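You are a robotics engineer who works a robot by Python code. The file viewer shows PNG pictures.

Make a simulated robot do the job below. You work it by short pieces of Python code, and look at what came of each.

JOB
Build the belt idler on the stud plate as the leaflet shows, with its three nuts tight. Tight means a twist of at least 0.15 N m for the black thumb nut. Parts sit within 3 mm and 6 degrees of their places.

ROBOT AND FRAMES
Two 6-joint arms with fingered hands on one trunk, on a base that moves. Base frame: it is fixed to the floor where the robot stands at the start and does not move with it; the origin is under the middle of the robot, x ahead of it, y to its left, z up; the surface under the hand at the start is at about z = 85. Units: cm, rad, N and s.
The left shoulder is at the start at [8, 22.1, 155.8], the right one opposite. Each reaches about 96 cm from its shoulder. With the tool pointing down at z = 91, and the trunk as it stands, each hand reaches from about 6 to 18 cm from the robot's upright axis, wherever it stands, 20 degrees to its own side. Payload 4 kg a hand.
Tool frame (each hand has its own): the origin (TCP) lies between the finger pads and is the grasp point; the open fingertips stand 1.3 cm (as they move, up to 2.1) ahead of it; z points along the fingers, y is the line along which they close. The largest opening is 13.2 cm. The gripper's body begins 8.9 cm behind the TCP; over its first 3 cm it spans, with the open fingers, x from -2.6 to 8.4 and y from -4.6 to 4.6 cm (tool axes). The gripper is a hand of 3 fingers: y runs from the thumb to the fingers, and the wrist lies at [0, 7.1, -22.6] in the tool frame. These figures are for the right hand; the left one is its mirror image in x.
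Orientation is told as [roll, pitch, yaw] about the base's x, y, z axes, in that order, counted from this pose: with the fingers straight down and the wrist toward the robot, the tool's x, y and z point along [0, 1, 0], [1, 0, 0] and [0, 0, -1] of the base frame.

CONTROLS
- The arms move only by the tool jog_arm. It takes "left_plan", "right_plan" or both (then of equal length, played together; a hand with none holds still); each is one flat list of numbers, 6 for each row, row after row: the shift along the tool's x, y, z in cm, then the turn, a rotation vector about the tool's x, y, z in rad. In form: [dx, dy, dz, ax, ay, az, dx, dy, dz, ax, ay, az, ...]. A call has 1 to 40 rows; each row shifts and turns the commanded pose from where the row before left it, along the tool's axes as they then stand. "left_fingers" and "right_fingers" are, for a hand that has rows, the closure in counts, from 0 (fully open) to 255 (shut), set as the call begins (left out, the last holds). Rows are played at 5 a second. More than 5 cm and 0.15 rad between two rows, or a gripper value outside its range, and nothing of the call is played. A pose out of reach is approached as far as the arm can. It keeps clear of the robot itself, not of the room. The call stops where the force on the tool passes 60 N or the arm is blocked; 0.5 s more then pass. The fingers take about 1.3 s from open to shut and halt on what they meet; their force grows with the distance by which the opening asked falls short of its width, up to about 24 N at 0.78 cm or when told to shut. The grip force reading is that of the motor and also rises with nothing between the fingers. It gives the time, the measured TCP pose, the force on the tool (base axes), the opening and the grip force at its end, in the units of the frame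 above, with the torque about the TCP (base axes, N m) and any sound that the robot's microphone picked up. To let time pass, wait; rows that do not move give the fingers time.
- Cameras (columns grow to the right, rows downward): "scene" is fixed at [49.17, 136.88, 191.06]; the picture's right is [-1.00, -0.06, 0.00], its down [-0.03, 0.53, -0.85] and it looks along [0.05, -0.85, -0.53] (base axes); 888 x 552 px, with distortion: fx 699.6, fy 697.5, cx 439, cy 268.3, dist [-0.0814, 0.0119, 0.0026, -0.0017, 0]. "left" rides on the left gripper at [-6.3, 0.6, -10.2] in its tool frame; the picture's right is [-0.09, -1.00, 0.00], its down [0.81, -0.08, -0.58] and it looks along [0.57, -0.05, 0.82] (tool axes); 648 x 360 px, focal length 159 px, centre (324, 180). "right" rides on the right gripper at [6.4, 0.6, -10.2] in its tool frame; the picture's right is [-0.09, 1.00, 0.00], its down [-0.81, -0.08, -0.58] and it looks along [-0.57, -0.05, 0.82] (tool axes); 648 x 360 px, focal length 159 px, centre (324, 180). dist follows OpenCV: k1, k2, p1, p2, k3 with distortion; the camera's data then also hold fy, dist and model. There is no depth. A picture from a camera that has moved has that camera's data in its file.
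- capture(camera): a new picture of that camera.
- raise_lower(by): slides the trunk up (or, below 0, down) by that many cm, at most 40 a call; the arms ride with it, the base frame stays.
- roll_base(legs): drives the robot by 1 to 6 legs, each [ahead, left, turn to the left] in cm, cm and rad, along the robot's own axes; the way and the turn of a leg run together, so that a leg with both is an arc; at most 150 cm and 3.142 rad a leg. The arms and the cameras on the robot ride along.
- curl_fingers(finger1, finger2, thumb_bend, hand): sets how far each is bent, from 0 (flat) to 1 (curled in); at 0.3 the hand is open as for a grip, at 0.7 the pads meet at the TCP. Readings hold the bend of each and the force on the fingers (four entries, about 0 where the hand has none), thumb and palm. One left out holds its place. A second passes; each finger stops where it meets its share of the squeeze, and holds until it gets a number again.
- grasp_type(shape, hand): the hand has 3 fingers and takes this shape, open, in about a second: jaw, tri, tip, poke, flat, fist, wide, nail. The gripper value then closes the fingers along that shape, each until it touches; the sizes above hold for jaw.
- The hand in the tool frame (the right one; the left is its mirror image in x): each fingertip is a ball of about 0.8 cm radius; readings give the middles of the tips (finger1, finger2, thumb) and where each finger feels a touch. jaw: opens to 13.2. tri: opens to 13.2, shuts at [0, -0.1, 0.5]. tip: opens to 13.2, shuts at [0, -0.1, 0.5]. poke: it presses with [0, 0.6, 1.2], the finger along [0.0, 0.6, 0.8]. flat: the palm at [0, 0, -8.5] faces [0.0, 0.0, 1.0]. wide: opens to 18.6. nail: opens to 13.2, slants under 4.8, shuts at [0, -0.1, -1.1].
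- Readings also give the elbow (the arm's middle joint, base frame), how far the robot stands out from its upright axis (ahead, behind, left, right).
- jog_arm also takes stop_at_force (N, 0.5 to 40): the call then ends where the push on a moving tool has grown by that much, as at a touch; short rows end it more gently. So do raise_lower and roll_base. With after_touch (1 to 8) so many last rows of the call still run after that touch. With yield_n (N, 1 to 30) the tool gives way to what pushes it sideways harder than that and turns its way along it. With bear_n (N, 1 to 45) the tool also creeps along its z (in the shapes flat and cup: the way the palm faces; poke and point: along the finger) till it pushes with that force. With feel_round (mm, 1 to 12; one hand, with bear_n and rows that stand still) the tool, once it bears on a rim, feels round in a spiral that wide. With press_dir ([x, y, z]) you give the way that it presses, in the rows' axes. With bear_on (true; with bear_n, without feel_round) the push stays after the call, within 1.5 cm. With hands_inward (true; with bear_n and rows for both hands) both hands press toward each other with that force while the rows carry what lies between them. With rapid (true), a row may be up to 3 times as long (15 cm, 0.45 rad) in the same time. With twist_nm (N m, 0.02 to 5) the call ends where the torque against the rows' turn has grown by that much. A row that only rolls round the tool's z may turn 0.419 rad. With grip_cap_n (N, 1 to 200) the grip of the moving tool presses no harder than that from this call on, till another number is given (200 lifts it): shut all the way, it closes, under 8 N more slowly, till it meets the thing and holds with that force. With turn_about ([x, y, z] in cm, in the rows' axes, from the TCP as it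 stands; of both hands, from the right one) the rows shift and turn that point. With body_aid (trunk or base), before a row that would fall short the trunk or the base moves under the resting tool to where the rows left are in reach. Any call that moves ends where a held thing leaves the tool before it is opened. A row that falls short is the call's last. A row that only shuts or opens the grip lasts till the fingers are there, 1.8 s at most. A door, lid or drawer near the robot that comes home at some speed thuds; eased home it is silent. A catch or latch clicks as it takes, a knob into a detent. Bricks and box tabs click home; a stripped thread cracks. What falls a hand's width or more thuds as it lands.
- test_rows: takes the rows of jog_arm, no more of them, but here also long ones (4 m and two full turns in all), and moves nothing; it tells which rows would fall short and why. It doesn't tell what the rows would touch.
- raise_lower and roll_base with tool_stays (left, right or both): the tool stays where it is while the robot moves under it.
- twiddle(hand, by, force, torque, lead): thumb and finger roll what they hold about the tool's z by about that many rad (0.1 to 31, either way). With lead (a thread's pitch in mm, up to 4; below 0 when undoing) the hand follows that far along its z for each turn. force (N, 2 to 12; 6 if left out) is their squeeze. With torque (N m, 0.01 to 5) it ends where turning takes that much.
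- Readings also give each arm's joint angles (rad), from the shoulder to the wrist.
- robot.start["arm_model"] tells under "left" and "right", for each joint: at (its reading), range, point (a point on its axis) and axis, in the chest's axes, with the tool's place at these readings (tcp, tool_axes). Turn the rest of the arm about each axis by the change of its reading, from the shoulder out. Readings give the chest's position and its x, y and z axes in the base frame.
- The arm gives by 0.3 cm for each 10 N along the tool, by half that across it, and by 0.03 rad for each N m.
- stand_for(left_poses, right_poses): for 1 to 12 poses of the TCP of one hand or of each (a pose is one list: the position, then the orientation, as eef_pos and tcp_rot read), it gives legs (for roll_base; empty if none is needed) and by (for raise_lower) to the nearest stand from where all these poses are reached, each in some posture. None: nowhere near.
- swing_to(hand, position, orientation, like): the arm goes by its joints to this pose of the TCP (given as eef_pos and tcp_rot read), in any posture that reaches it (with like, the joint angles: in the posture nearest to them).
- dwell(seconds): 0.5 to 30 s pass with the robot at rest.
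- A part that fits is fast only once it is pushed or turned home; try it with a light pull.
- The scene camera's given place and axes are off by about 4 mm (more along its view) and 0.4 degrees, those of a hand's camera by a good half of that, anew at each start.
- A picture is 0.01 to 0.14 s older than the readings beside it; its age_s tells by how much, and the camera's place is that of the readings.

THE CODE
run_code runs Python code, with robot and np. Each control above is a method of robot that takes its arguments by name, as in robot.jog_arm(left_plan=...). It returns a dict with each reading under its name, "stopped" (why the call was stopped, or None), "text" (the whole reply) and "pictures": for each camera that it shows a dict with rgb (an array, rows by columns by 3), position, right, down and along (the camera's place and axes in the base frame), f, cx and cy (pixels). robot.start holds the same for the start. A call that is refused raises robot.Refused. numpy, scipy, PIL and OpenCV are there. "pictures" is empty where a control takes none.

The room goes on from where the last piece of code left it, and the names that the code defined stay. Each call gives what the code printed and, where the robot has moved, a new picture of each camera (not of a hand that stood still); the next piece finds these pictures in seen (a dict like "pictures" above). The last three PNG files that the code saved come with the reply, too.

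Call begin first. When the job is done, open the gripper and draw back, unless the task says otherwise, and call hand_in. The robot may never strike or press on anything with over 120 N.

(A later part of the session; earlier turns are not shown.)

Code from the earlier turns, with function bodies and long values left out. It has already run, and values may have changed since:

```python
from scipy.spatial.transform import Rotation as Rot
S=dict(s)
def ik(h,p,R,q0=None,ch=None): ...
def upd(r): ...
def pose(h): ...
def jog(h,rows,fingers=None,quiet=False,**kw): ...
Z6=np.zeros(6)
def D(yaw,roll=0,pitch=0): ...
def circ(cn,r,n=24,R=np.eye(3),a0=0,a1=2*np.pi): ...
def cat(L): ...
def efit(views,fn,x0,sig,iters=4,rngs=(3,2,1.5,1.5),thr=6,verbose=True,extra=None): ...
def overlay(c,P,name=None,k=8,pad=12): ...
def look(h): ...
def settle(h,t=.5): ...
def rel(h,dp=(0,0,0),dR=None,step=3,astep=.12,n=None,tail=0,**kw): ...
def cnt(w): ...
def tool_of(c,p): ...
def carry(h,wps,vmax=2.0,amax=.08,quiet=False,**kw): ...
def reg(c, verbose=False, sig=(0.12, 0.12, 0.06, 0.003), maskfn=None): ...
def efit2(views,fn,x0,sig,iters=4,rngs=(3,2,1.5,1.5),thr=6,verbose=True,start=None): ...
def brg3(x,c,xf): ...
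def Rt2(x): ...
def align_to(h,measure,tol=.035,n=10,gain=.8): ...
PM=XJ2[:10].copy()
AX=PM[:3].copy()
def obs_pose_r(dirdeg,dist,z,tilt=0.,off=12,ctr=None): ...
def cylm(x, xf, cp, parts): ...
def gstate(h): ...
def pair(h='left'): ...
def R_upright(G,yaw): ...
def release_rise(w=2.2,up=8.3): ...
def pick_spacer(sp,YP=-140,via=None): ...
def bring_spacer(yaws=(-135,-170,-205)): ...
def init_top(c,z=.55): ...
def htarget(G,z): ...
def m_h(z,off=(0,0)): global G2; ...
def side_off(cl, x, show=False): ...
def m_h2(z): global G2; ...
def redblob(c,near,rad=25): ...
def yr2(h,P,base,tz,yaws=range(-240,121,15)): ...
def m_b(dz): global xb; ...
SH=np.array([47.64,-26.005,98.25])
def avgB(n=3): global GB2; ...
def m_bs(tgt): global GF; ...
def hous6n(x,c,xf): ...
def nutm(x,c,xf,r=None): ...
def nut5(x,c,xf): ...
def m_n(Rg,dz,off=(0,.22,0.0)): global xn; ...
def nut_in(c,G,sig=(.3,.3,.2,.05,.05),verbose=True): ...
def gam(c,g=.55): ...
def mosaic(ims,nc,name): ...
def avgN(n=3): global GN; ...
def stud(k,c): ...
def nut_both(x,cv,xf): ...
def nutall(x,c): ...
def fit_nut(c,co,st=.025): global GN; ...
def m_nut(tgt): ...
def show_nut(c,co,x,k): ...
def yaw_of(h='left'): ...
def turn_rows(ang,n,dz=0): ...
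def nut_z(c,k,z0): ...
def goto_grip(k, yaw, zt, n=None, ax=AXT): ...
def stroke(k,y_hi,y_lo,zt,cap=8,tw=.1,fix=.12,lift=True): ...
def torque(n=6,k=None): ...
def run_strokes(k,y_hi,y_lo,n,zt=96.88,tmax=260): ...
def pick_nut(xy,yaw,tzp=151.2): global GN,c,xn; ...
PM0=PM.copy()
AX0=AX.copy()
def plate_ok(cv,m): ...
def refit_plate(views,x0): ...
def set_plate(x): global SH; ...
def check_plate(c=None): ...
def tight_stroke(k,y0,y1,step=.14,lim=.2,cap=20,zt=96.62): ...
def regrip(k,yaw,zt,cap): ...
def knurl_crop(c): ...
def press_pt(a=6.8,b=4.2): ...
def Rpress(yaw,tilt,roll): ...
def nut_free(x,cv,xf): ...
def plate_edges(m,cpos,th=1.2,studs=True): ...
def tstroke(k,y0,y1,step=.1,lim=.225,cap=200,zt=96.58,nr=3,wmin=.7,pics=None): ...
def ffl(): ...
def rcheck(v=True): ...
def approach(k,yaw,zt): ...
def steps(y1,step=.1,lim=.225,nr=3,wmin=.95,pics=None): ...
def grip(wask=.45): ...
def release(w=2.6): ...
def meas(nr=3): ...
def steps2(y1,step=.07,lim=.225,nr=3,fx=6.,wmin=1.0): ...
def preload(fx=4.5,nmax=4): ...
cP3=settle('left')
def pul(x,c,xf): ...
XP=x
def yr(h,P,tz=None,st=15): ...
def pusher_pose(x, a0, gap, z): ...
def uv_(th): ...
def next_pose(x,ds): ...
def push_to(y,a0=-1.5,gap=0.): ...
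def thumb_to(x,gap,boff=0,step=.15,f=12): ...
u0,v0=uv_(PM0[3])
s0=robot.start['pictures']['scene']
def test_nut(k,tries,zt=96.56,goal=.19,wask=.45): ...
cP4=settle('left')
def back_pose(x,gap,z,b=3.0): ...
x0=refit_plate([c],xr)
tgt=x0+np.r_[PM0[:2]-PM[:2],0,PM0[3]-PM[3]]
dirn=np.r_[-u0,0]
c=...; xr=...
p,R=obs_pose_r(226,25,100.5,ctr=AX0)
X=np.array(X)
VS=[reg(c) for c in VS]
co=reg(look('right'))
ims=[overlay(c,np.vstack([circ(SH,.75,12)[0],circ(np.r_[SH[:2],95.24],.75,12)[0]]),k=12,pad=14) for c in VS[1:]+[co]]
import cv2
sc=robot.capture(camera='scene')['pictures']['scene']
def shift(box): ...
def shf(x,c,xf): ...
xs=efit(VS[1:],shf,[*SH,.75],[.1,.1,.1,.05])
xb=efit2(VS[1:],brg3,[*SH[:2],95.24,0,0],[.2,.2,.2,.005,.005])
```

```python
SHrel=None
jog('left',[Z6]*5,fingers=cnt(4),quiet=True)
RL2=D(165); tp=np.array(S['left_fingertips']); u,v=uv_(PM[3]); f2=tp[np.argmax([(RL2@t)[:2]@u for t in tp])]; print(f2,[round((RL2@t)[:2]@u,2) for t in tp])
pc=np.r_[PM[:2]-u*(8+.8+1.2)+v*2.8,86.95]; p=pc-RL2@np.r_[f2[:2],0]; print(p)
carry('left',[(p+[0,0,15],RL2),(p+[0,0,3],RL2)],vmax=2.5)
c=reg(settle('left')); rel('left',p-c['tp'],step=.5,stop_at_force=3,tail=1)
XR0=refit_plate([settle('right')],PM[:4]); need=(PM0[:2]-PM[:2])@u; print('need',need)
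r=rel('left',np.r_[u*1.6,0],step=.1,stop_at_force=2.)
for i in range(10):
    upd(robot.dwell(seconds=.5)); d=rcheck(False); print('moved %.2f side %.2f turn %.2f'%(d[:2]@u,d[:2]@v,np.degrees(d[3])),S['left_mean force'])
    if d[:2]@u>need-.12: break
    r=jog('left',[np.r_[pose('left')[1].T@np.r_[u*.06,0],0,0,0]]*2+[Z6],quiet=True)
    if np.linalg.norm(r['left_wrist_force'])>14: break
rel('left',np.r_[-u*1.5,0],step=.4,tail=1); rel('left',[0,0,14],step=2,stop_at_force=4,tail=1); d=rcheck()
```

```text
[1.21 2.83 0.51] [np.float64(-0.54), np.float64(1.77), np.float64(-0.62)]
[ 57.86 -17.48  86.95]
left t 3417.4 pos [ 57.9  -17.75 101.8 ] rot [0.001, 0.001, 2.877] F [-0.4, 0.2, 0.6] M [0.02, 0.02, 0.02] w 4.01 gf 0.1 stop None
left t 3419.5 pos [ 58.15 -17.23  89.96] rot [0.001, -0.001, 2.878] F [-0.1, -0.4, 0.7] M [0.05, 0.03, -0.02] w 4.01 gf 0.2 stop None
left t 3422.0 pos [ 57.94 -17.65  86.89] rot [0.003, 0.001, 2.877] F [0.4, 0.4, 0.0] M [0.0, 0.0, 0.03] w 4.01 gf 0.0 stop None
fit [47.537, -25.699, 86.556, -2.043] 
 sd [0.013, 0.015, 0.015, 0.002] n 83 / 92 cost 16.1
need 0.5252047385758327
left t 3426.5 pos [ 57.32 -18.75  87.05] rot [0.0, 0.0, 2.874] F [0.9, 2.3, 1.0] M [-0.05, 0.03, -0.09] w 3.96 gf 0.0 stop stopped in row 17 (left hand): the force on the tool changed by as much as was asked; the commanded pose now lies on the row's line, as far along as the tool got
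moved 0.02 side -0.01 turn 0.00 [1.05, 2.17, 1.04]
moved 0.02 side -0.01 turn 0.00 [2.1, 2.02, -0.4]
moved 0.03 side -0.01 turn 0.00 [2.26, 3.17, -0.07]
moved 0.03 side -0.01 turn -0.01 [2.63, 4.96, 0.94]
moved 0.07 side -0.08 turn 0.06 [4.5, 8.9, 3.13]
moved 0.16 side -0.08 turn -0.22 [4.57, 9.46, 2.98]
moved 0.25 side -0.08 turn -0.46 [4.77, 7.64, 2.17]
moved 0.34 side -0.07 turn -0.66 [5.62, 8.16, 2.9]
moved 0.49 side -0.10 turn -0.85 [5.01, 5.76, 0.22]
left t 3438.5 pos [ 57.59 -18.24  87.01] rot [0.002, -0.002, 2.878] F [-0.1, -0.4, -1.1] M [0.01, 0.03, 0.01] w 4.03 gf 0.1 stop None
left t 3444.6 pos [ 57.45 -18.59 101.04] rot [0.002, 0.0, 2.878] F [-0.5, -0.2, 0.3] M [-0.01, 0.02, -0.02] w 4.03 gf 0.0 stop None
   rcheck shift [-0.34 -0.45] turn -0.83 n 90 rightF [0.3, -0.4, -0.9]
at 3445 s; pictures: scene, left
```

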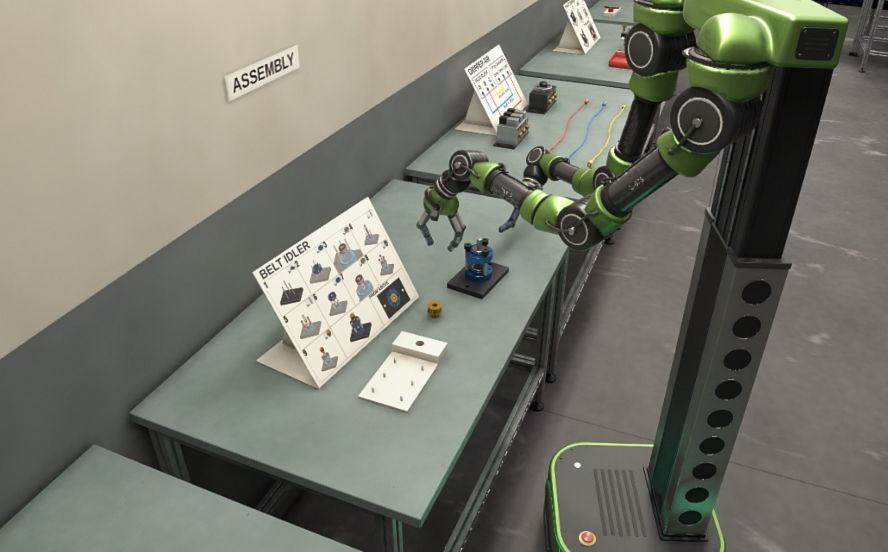

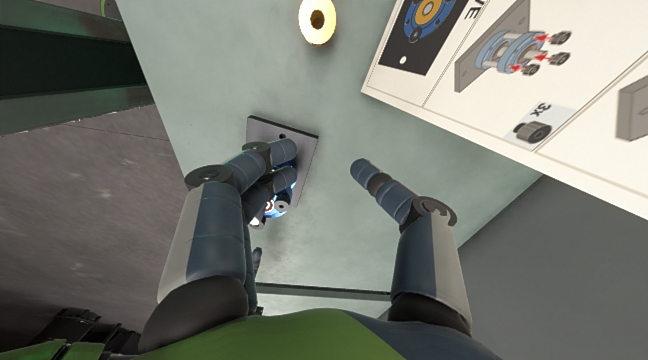

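```python
jog('left',[Z6]*4,fingers=cnt(7),quiet=True)
X=[];VS=[]
for p_,yw in (([48,-24,102],-185),([47,-25,101],-200),([48,-25,101],-140),([47.5,-27,100],-170),([47.5,-22,100],-170)):
    carry('left',[(p_,D(yw))],vmax=2.5,quiet=True); cl=settle('left'); X.append(refit_plate([cl],X[-1] if X else PM[:4]+d)); VS.append(cl)
X=np.array(X); print(X-PM0[:4]); set_plate(X.mean(0))
VS=[reg(c) for c in VS]; co=reg(look('right'))
xs=efit(VS,shf,[*SH,.75],[.1,.1,.1,.05]); print(xs[:3]-AX)
def shf2(x,c,xf): return cat([circ(np.array(x[:3]),x[3],20)])
xs2=efit(VS,shf2,[*SH[:2],98.2,.68],[.1,.1,.1,.1]); print(xs2[:3]-AX)
xb=efit2(VS,brg3,[*SH[:2],95.24,0,0],[.2,.2,.2,.005,.005]); print(xb[:2]-AX[:2], SH-AX)
sc=robot.capture(camera='scene')['pictures']['scene']
print('corner D',shift((442,279,453,292)),'corner A',shift((474,290,489,303)),'leaflet',shift((360,195,378,210)),shift((405,290,425,310)))
ims=[overlay(c,shf2(xs2,c,xs2)[0],k=12,pad=10) for c in VS+[co]]
mosaic(ims,3,'a.png')
```

```text
fit [47.567, -26.002, 86.544, -2.06] 
 sd [0.01, 0.008, 0.018, 0.002] n 73 / 77 cost 13.2
fit [47.502, -25.979, 86.555, -2.058] 
 sd [0.01, 0.008, 0.018, 0.002] n 75 / 77 cost 19.6
fit [47.478, -25.994, 86.575, -2.056] 
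 sd [0.007, 0.008, 0.016, 0.001] n 83 / 87 cost 17.1
fit [47.405, -25.987, 86.536, -2.058] 
 sd [0.007, 0.007, 0.016, 0.001] n 76 / 80 cost 15.0
fit [47.454, -26.08, 86.525, -2.056] 
 sd [0.01, 0.008, 0.018, 0.002] n 66 / 68 cost 6.9
[[-0.03  0.05  0.01  0.01]
 [-0.09  0.07  0.02  0.01]
 [-0.12  0.06  0.04  0.01]
 [-0.19  0.07  0.    0.01]
 [-0.14 -0.03 -0.01  0.01]]
plate [ 47.48 -26.01  86.54  -2.06] turned deg 0.41 moved [-0.12  0.04  0.  ]
fit [47.519, -25.997, 98.11, 0.748] 
 sd [0.005, 0.014, 0.027, 0.004] n 158 / 190 cost 78.8
[ 0.04  0.01 11.57]
fit [47.547, -26.021, 98.232, 0.672] 
 sd [0.008, 0.019, 0.035, 0.005] n 91 / 100 cost 45.8
[ 0.07 -0.01 11.7 ]
fit [47.518, -25.968, 95.254, -0.006, -0.001] 
 sd [0.004, 0.008, 0.02, 0.005, 0.005] n 238 / 320 cost 50.7
[0.04 0.04] [ 0.04  0.05 11.71]
corner D (np.float64(0.625), np.float64(0.125), 0.996) corner A (np.float64(0.625), np.float64(0.125), 0.983) leaflet (np.float64(0.0), np.float64(0.0), 1.0) (np.float64(-5.0), np.float64(4.625), 0.46)
at 3460 s; pictures: scene, left, a.png
```

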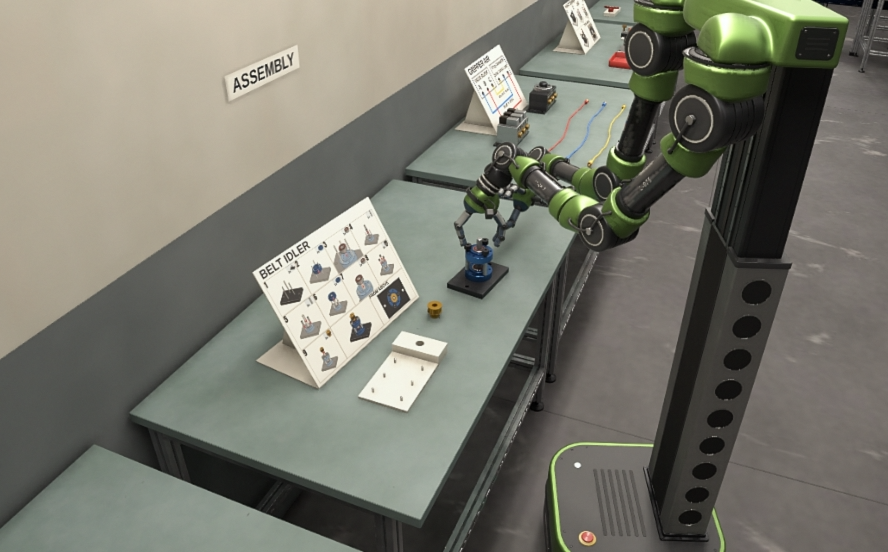

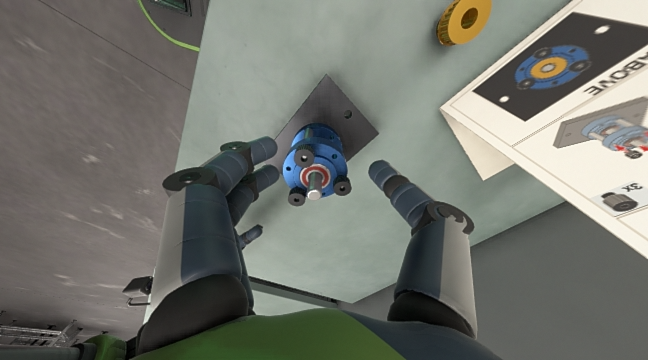

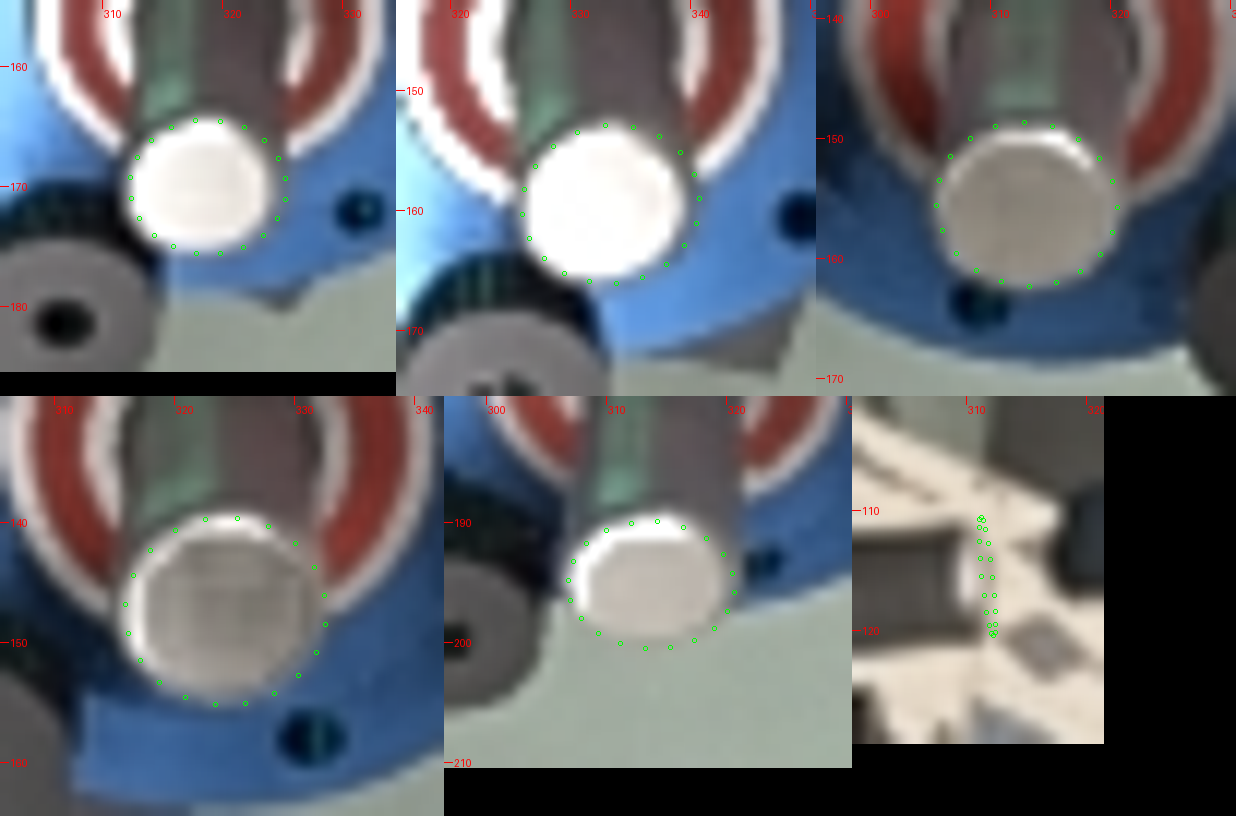

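```python
SH=np.array([47.525,-25.99,98.2])
carry('left',[([48,-9,101],D(-175)),([47,-7,90.5],D(-165))],vmax=2.5,quiet=True); cP5=settle('left')
carry('left',[([50,-7.5,90.5],D(-175))],vmax=2.5,quiet=True); cP6=settle('left')
x=efit([cP3,cP4,cP5,cP6],pul,XP,[.3,.3,.3,.2,.1]); XP=x
def prof(c):
    o=XP[:3]; P=[circ(o,XP[3],24)[0],circ(o,XP[4],12)[0]]
    P.append(cylm(np.r_[o,0,0],np.r_[o,0,0],c['position'],[('near',1.9,0,XP[3]),('near',o[2]-85.03,0,1.3)])[0]); return np.vstack(P)
mosaic([overlay(c,prof(c),k=14,pad=8) for c in (cP5,cP6)],2,'a.png')
```

```text
fit [58.548, -8.391, 88.302, 1.898, 0.72] 
 sd [0.01, 0.008, 0.016, 0.006, 0.007] n 148 / 200 cost 71.0
at 3467 s; pictures: scene, left, a.png
```

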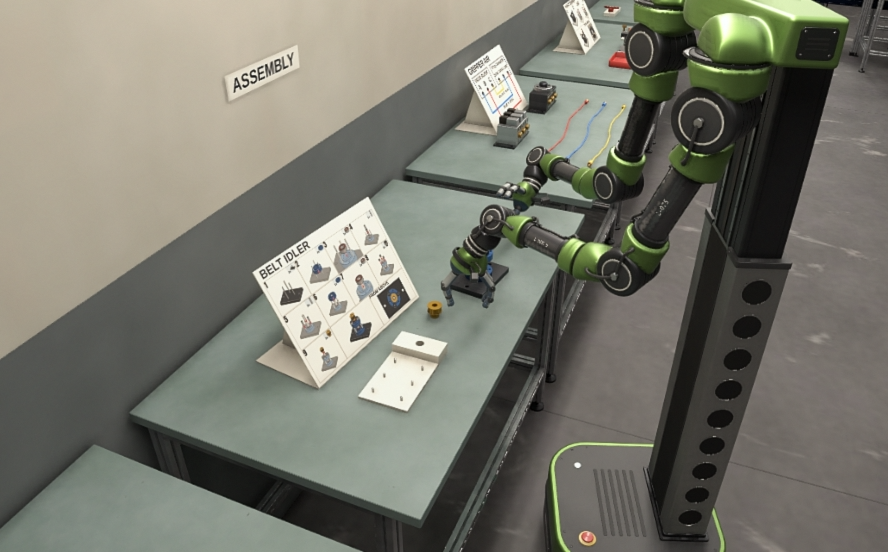

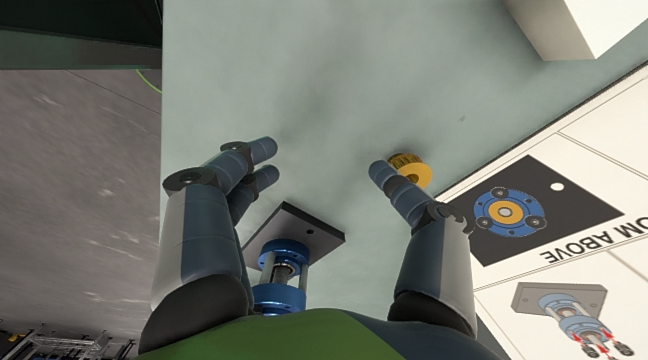

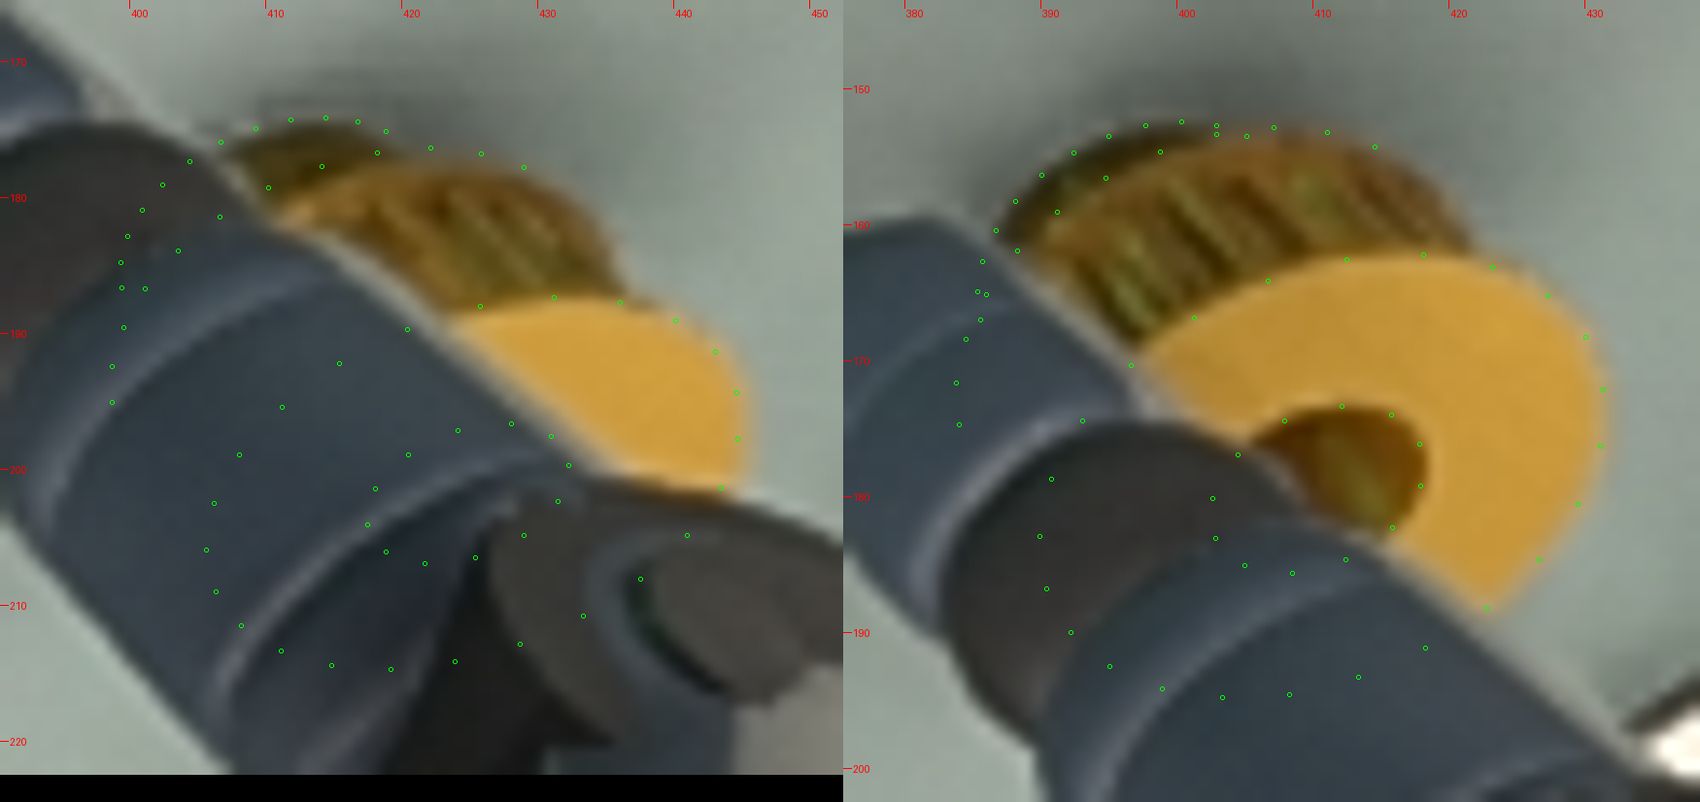

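```python
Rg=D(-177)
jog('left',[Z6]*3,fingers=cnt(5.6),quiet=True)
carry('left',[([52,-8,93],Rg),([58.55,-8.4,92],Rg)],vmax=2,quiet=True)
PR=(1.92,.74)
def pul3(x,c,xf):
    o=np.array(x[:3]); R=Rot.from_rotvec([x[3],x[4],0]).as_matrix()
    return cat([circ(o,PR[0],36,R),circ(o,PR[1],24,R)])
xp=np.r_[XP[:2],88.2,0,0]
def m_p(dz):
    def m():
        global xp
        c=settle('left'); xp=efit([c],pul3,[*xp[:2],88.2,0,0],[.3,.3,.08,.003,.003],verbose=False)
        want=np.r_[xp[:2],88.2]-Rg@np.array([0,.12,.35])+[0,0,dz]
        print('   pulley',np.round(xp[:3],3),'tp',np.round(c['tp'],2))
        return want-c['tp'],Rg@c['tR'].T,c
    return m
c=align_to('left',m_p(2.5),tol=.08,n=4); cP7=c
c=align_to('left',m_p(0),tol=.06,n=6); print(ffl(),S['left_fingertips'])
print(efit([cP7,c],pul,XP,[.3,.3,.3,.2,.1]))
overlay(c,pul3(xp,c,xp)[0],'a.png',k=9,pad=35)
```

```text
pulley [58.61 -8.54 88.34] tp [58.63 -8.27 92.24]
  err [ 0.1  -0.27 -1.19] [0.009, 0.004, 0.005]
   pulley [58.53 -8.46 88.3 ] tp [58.56 -8.65 91.01]
  err [0.09 0.19 0.04] [-0.001, 0.003, -0.002]
   pulley [58.53 -8.46 88.31] tp [58.77 -8.43 91.04]
  err [-0.12 -0.02  0.01] [-0.001, 0.002, -0.004]
   pulley [58.54 -8.45 88.31] tp [58.76 -8.42 91.04]
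  err [-0.11 -0.03  0.01] [-0.001, 0.002, -0.004]
   pulley [58.53 -8.46 88.31] tp [58.76 -8.42 91.04]
  err [-0.11 -0.03 -2.49] [-0.001, 0.002, -0.004]
   pulley [58.55 -8.38 88.37] tp [58.46 -8.4  88.38]
  err [0.21 0.03 0.17] [-0.001, 0.002, -0.003]
   pulley [58.64 -8.48 88.3 ] tp [58.85 -8.46 88.45]
  err [-0.09 -0.02  0.1 ] [-0.002, 0.001, -0.004]
   pulley [58.66 -8.44 88.2 ] tp [58.8  -8.46 88.52]
  err [-0.03  0.03  0.03] [-0.001, 0.002, -0.005]
[0.1 0.1 0. ] [[-1.18, 3.57, 0.54], [1.21, 3.55, 0.49], [0.02, -3.72, 0.34]]
fit [58.586, -8.688, 87.799, 2.012, 0.775] 
 sd [0.01, 0.053, 0.103, 0.018, 0.009] n 90 / 100 cost 49.4
[58.59 -8.69 87.8   2.01  0.78]
at 3480 s; pictures: scene, left, a.png
```

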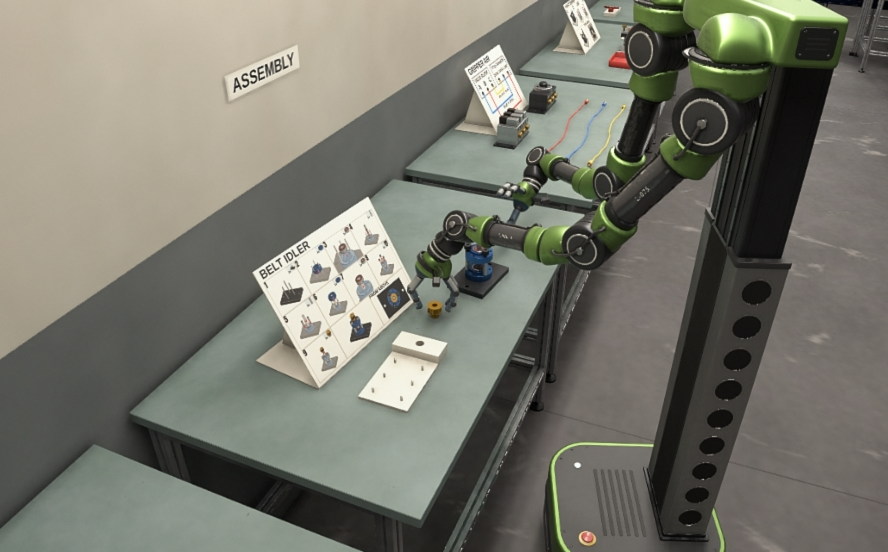

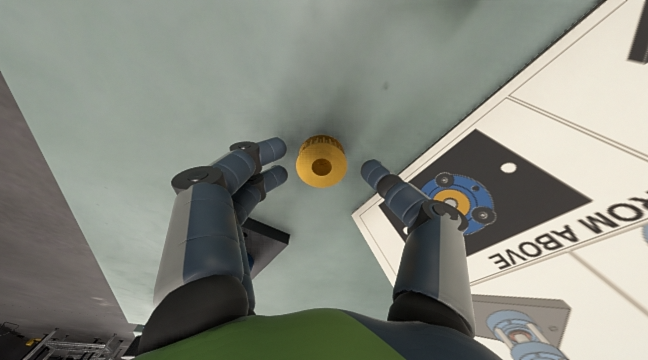

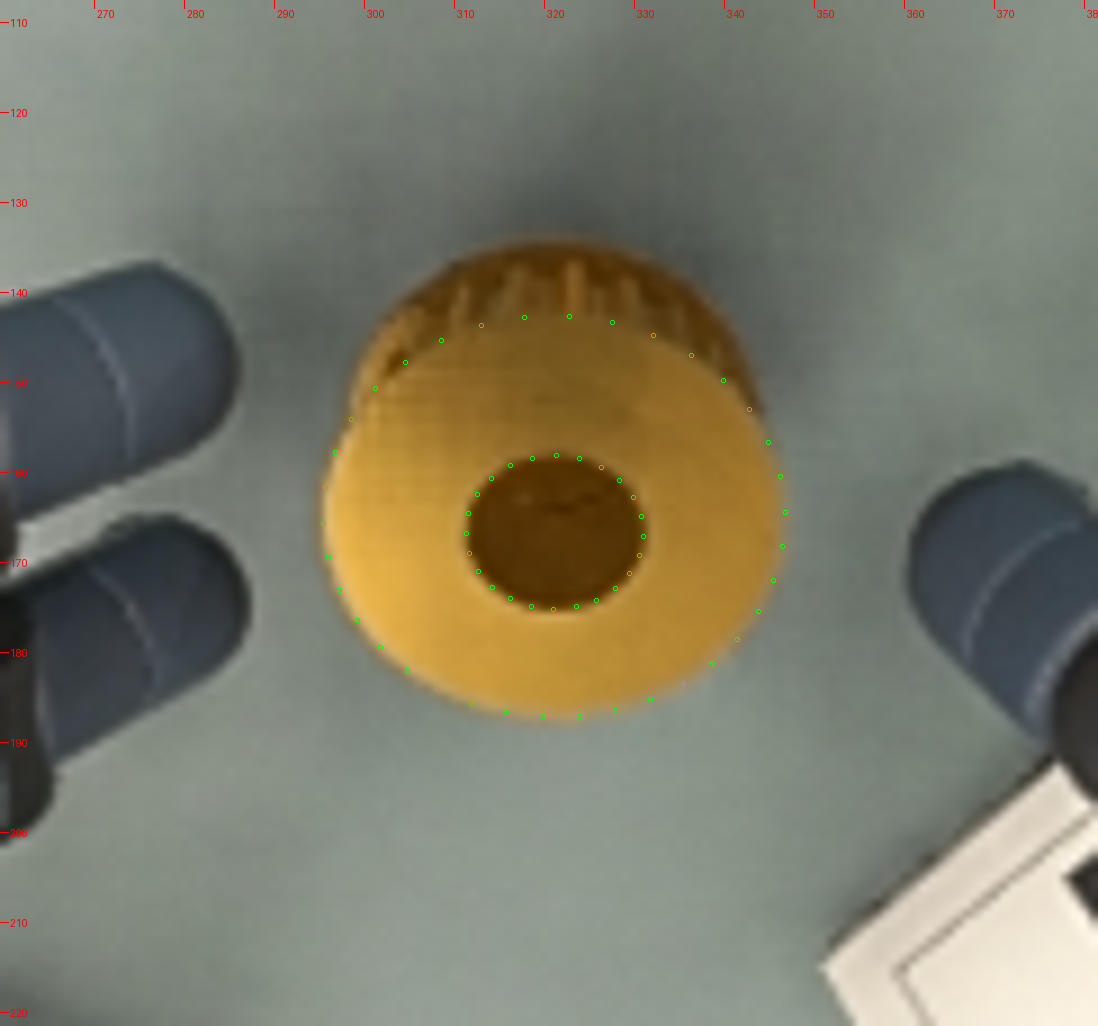

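```python
def m_p(dz):
    def m():
        global xp
        c=settle('left'); xp=efit([c],pul3,[*xp[:2],88.25,0,0],[.3,.3,.15,.003,.003],verbose=False)
        want=xp[:3]-Rg@np.array([0,.12,-.38])+[0,0,dz]
        print('   pulley',np.round(xp[:3],3),'tp',np.round(c['tp'],2),'in tool',tool_of(c,xp[:3]).round(2))
        return want-c['tp'],Rg@c['tR'].T,c
    return m
c=align_to('left',m_p(0),tol=.07,n=6); print(ffl())
e=tool_of(c,xp[:3])
if abs(e[0])<.12 and abs(e[1]-.12)<.15:
    jog('left',[Z6]*7,fingers=255,grip_cap_n=200); gstate('left')
    r=upd(robot.dwell(seconds=1)); gstate('left'); print(r['left_mean force'])
    c=look('left'); xp=efit([c],pul3,xp,[.3,.3,.2,.05,.05]); print(tool_of(c,xp[:3]))
    overlay(c,pul3(xp,c,xp)[0],'a.png',k=9,pad=30)
```

```text
pulley [58.65 -8.44 88.19] tp [58.8  -8.47 88.52] in tool [-0.03  0.15  0.33]
  err [-0.03  0.03 -0.71] [-0.001, 0.002, -0.005]
   pulley [58.58 -8.39 88.36] tp [58.71 -8.31 88.  ] in tool [ 0.07  0.14 -0.36]
  err [-0.02 -0.07 -0.02] [-0.002, 0.001, -0.004]
   pulley [58.61 -8.5  88.36] tp [58.76 -8.49 88.01] in tool [-0.    0.15 -0.35]
  err [-0.03  0.   -0.03] [-0.002, 0.002, -0.004]
[0.1 0.  0. ]
left t 3485.8 pos [58.77 -8.37 87.88] rot [0.0, 0.0, -3.085] F [0.2, 0.2, 0.5] M [0.0, -0.02, -0.02] w 2.98 gf 24.1 stop None
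   tips [[-1.16, 2.24, 0.51], [1.19, 2.1, 0.49], [0.01, -2.26, 0.25]] F [11.1, 11.8, 0.0, 0.0, 21.8, 0.0] gf 24.1 w 2.98 touch [[-0.81, 1.84, 0.54], [1.0, 1.58, 0.43], [-0.12, -1.71, 0.33]]
   tips [[-1.16, 2.24, 0.51], [1.19, 2.1, 0.49], [0.01, -2.26, 0.25]] F [11.2, 12.1, 0.0, 0.0, 22.3, 0.0] gf 23.9 w 3.0 touch [[-0.79, 1.79, 0.44], [0.96, 1.63, 0.49], [-0.12, -1.63, 0.32]]
[0.13, -0.19, -0.15]
fit [58.675, -8.476, 88.458, -0.006, -0.014] 
 sd [0.006, 0.019, 0.032, 0.01, 0.009] n 60 / 60 cost 7.8
[-0.02  0.09 -0.47]
at 3487 s; pictures: scene, left, a.png
```

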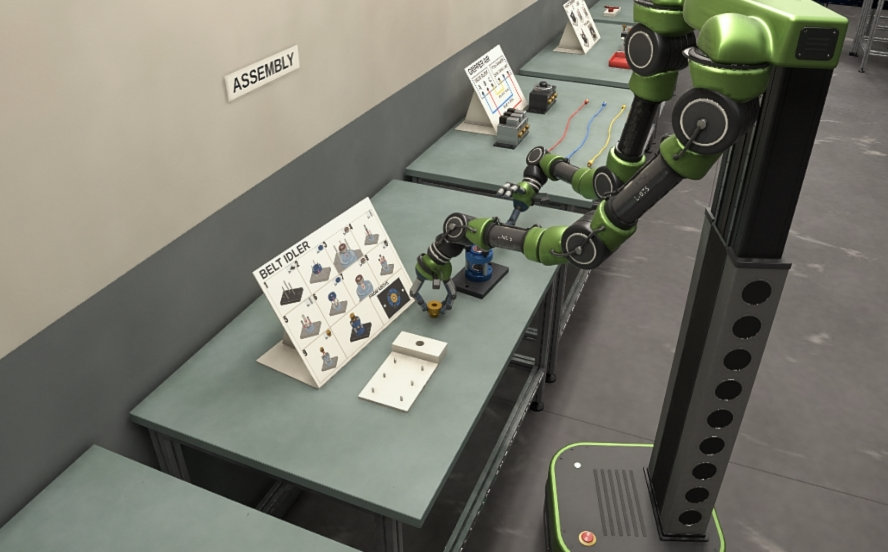

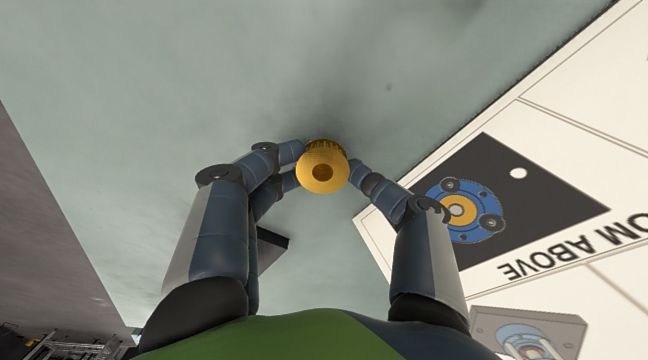

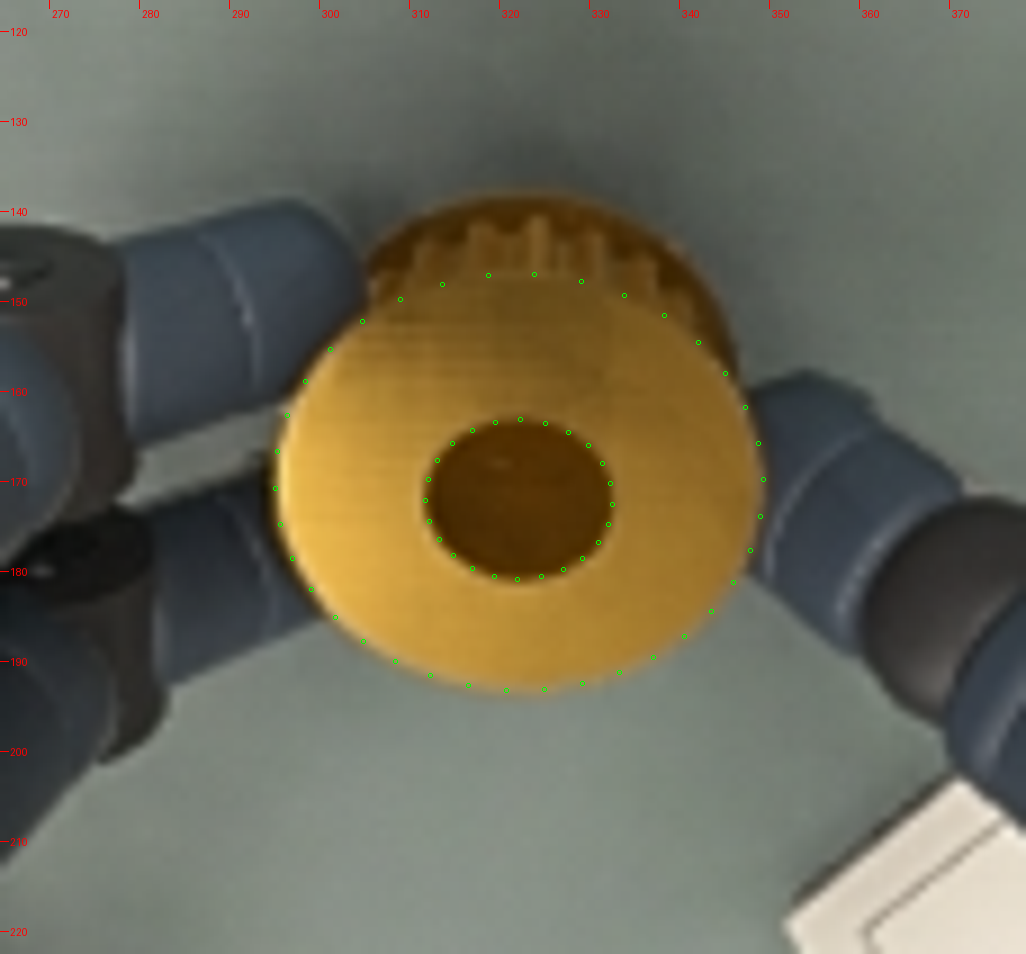

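```python
GPu=(np.array([-.02,.09,-.47]),np.array([0,0,-1.]))
def avgP(n=3,pr=True):
    global GPu
    L=[]
    for i in range(n):
        c=look('left'); p=c['tp']+c['tR']@GPu[0]; nn=c['tR']@GPu[1]
        x=efit([c],pul3,[*p,-nn[1],nn[0]],(.3,.3,.3,.05,.05),verbose=False); L.append(np.r_[tool_of(c,x[:3]),c['tR'].T@Rt2(x)[:,2]])
    m=np.mean(L,0); GPu=(m[:3],m[3:]/np.linalg.norm(m[3:]))
    if pr: print('P in hand',np.round(m,3).tolist(),ffl(),S['left_gripper_width'])
    return GPu
avgP()
rel('left',[0,0,1.0],step=.25,tail=2); print(S['left_mean force']); avgP()
for i in range(2):
    r=upd(robot.dwell(seconds=3)); print(r['left_mean force']); avgP()
```

```text
P in hand [-0.025, 0.085, -0.475, -0.008, 0.012, -1.0] [11.2 12.1 22.3] 3.0
left t 3488.1 pos [58.67 -8.53 89.06] rot [0.0, 0.0, -3.085] F [0.6, 0.3, -1.3] M [-0.02, -0.02, 0.01] w 3.0 gf 23.8 stop None
[-0.04, 0.23, -0.46]
P in hand [-0.061, 0.096, -0.468, -0.004, 0.008, -1.0] [11.3 12.  22.4] 3.0
[-0.03, 0.02, -0.6]
P in hand [-0.06, 0.095, -0.464, -0.005, 0.008, -1.0] [11.2 12.1 22.3] 3.0
[0.1, 0.01, -0.46]
P in hand [-0.065, 0.096, -0.467, -0.006, 0.007, -1.0] [11.2 12.1 22.3] 3.0
at 3494 s; pictures: scene, left
```

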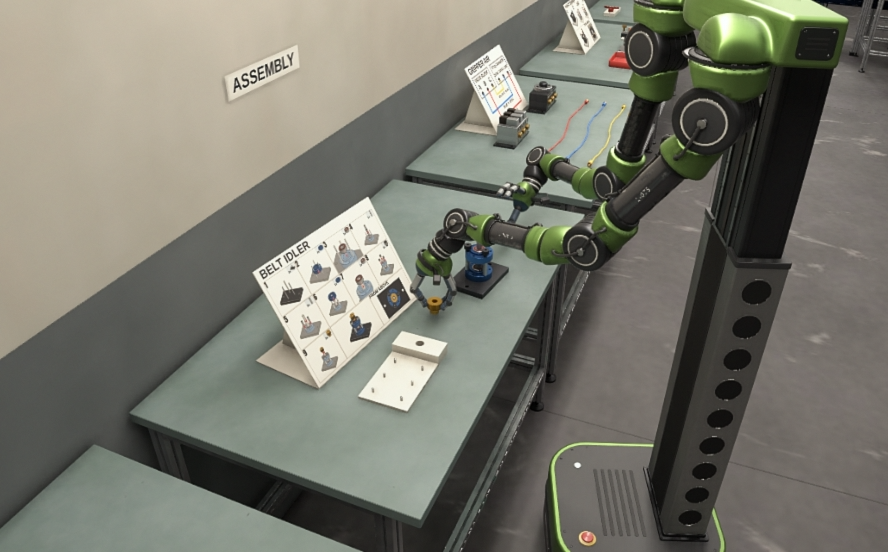

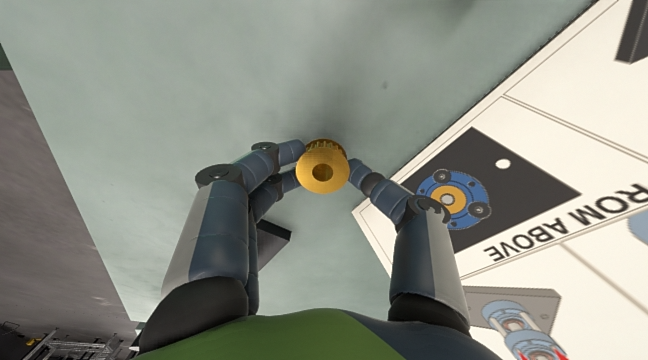

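```python
HP=3.2
Rg=D(-177)
carry('left',[([57.5,-10,102.5],Rg)],vmax=1.2,quiet=True); avgP(1)
carry('left',[(np.r_[SH[:2],102.5],Rg)],vmax=1.2,quiet=True); avgP(3)
c,co=pair('left'); print(c['regd'],co['regd'])
def pmod(top,n,cp):
    x=np.r_[top,-n[1],n[0]]
    return np.vstack([circ(top,1.92,24)[0],circ(top-1.75*n,1.92,24)[0],circ(top-HP*n,1.2,16)[0]])
def showp(c,co,name='a.png'):
    top=c['tp']+c['tR']@GPu[0]; n=c['tR']@GPu[1]
    P=np.vstack([pmod(top,n,None),circ(SH,.75,12)[0]])
    mosaic([overlay(c,P,k=9,pad=14),overlay(co,P,k=14,pad=10).rotate(90,expand=True)],2,name)
showp(c,co)
```

```text
P in hand [-0.015, 0.031, -0.494, -0.002, -0.006, -1.0] [12.2 11.6 22.5] 3.02
P in hand [-0.024, 0.023, -0.459, -0.003, -0.006, -1.0] [12.1 11.5 22.4] 3.02
[-0.05  0.03 -0.03  0.  ] [-0.27 -0.13 -0.    0.  ]
at 3502 s; pictures: scene, left, a.png
```

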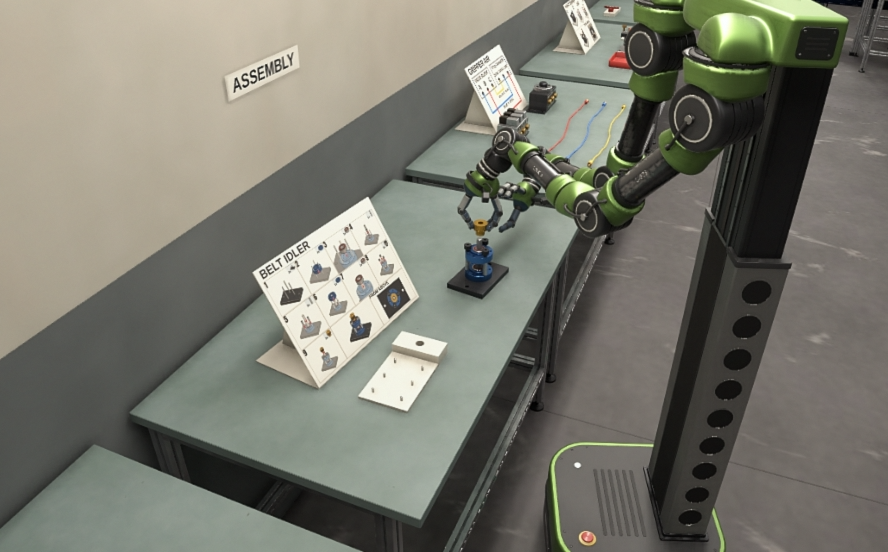

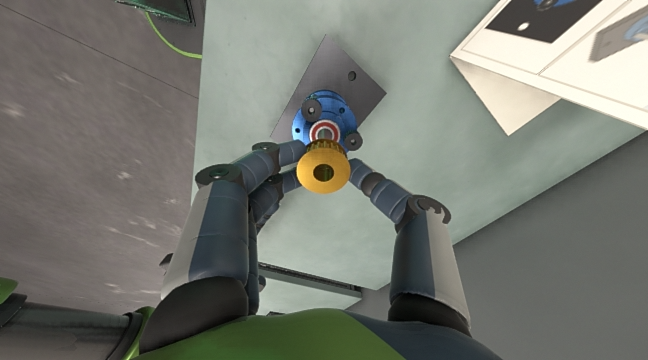

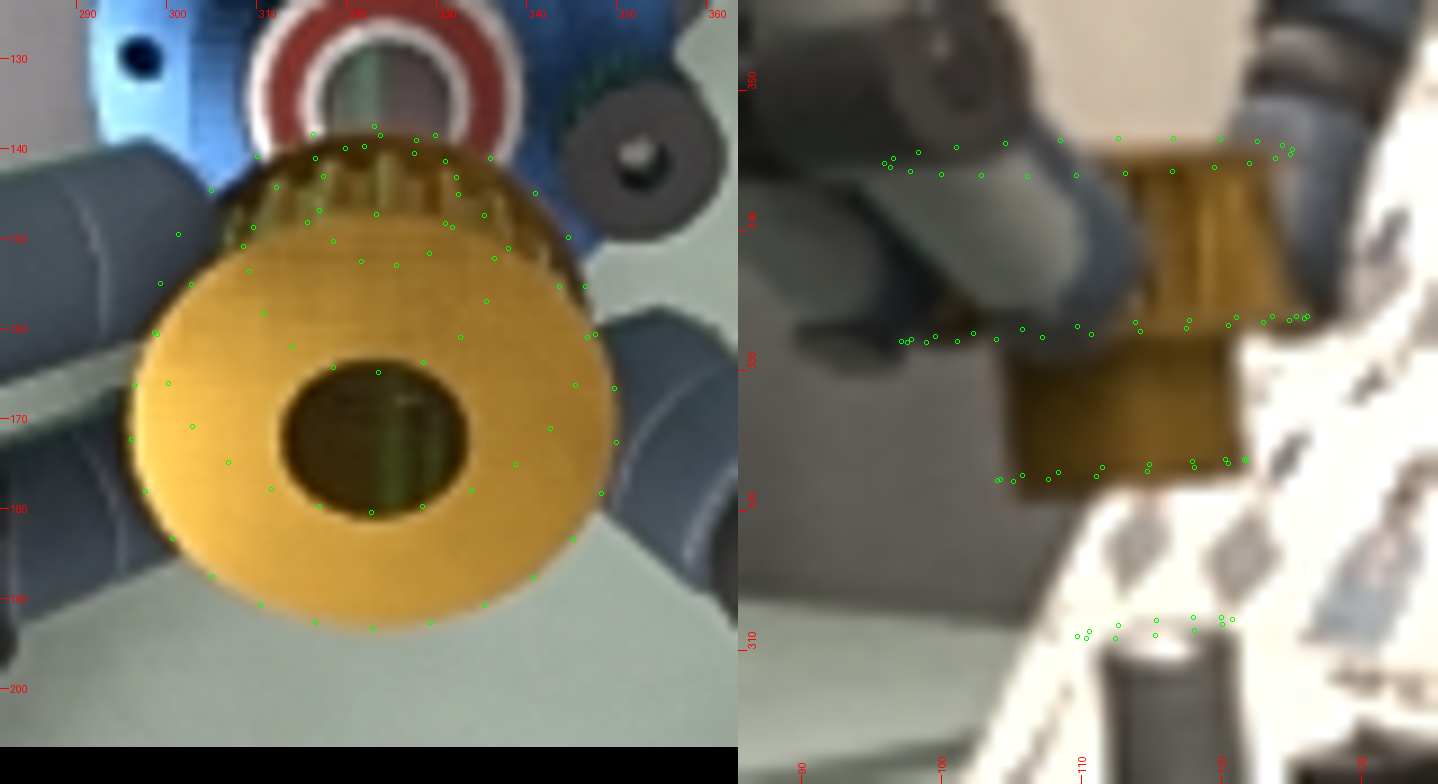

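```python
p,R=obs_pose_r(248,20.5,100.3,ctr=AX); print(p,ik('right',p,R))
carry('right',[(p,R)],vmax=1.5,quiet=True)
OFF=np.zeros(3)
def m_ps(dz,nav=2):
    def m():
        upd(robot.dwell(seconds=.5)); G=avgP(nav,False); E=[]
        for i in range(nav):
            c=reg(look('left')); n=c['tR']@G[1]; dR=Rot.from_rotvec(np.cross(n,[0,0,1])).as_matrix()
            if np.linalg.norm(Rot.from_matrix(dR).as_rotvec())<=.014: dR=np.eye(3)
            foot=c['tp']+dR@c['tR']@(G[0]-HP*G[1]*.5)-np.array([0,0,HP*.5])
            E.append(SH+OFF+[0,0,dz]-foot)
        print('   G',np.round(np.r_[G[0],G[1][:2]],3),'axis',n[:2].round(3))
        return np.mean(E,0),dR,c
    return m
c=align_to('left',m_ps(.6),tol=.04,n=7)
c,co=pair('left'); print(c['regd'],co['regd']); showp(c,co)
```

```text
[ 47.78 -36.06  99.7 ] (array([ 0.78,  0.42,  0.  ,  0.91,  0.71, -1.84, -2.17]), np.float64(7.2515502320591366e-12), np.float64(0.16297286570805603))
   G [-0.01  0.02 -0.44 -0.01 -0.01] axis [0.   0.01]
  err [ 0.17 -0.02 -1.05] [0.0, 0.0, 0.0]
   G [-0.01  0.04 -0.46 -0.01 -0.01] axis [0.   0.01]
  err [-0.    0.04 -0.03] [0.0, 0.0, 0.0]
[-0.09 -0.04  0.02  0.  ] [-0.01 -0.03 -0.12  0.  ]
at 3507 s; pictures: scene, right, left, a.png
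```

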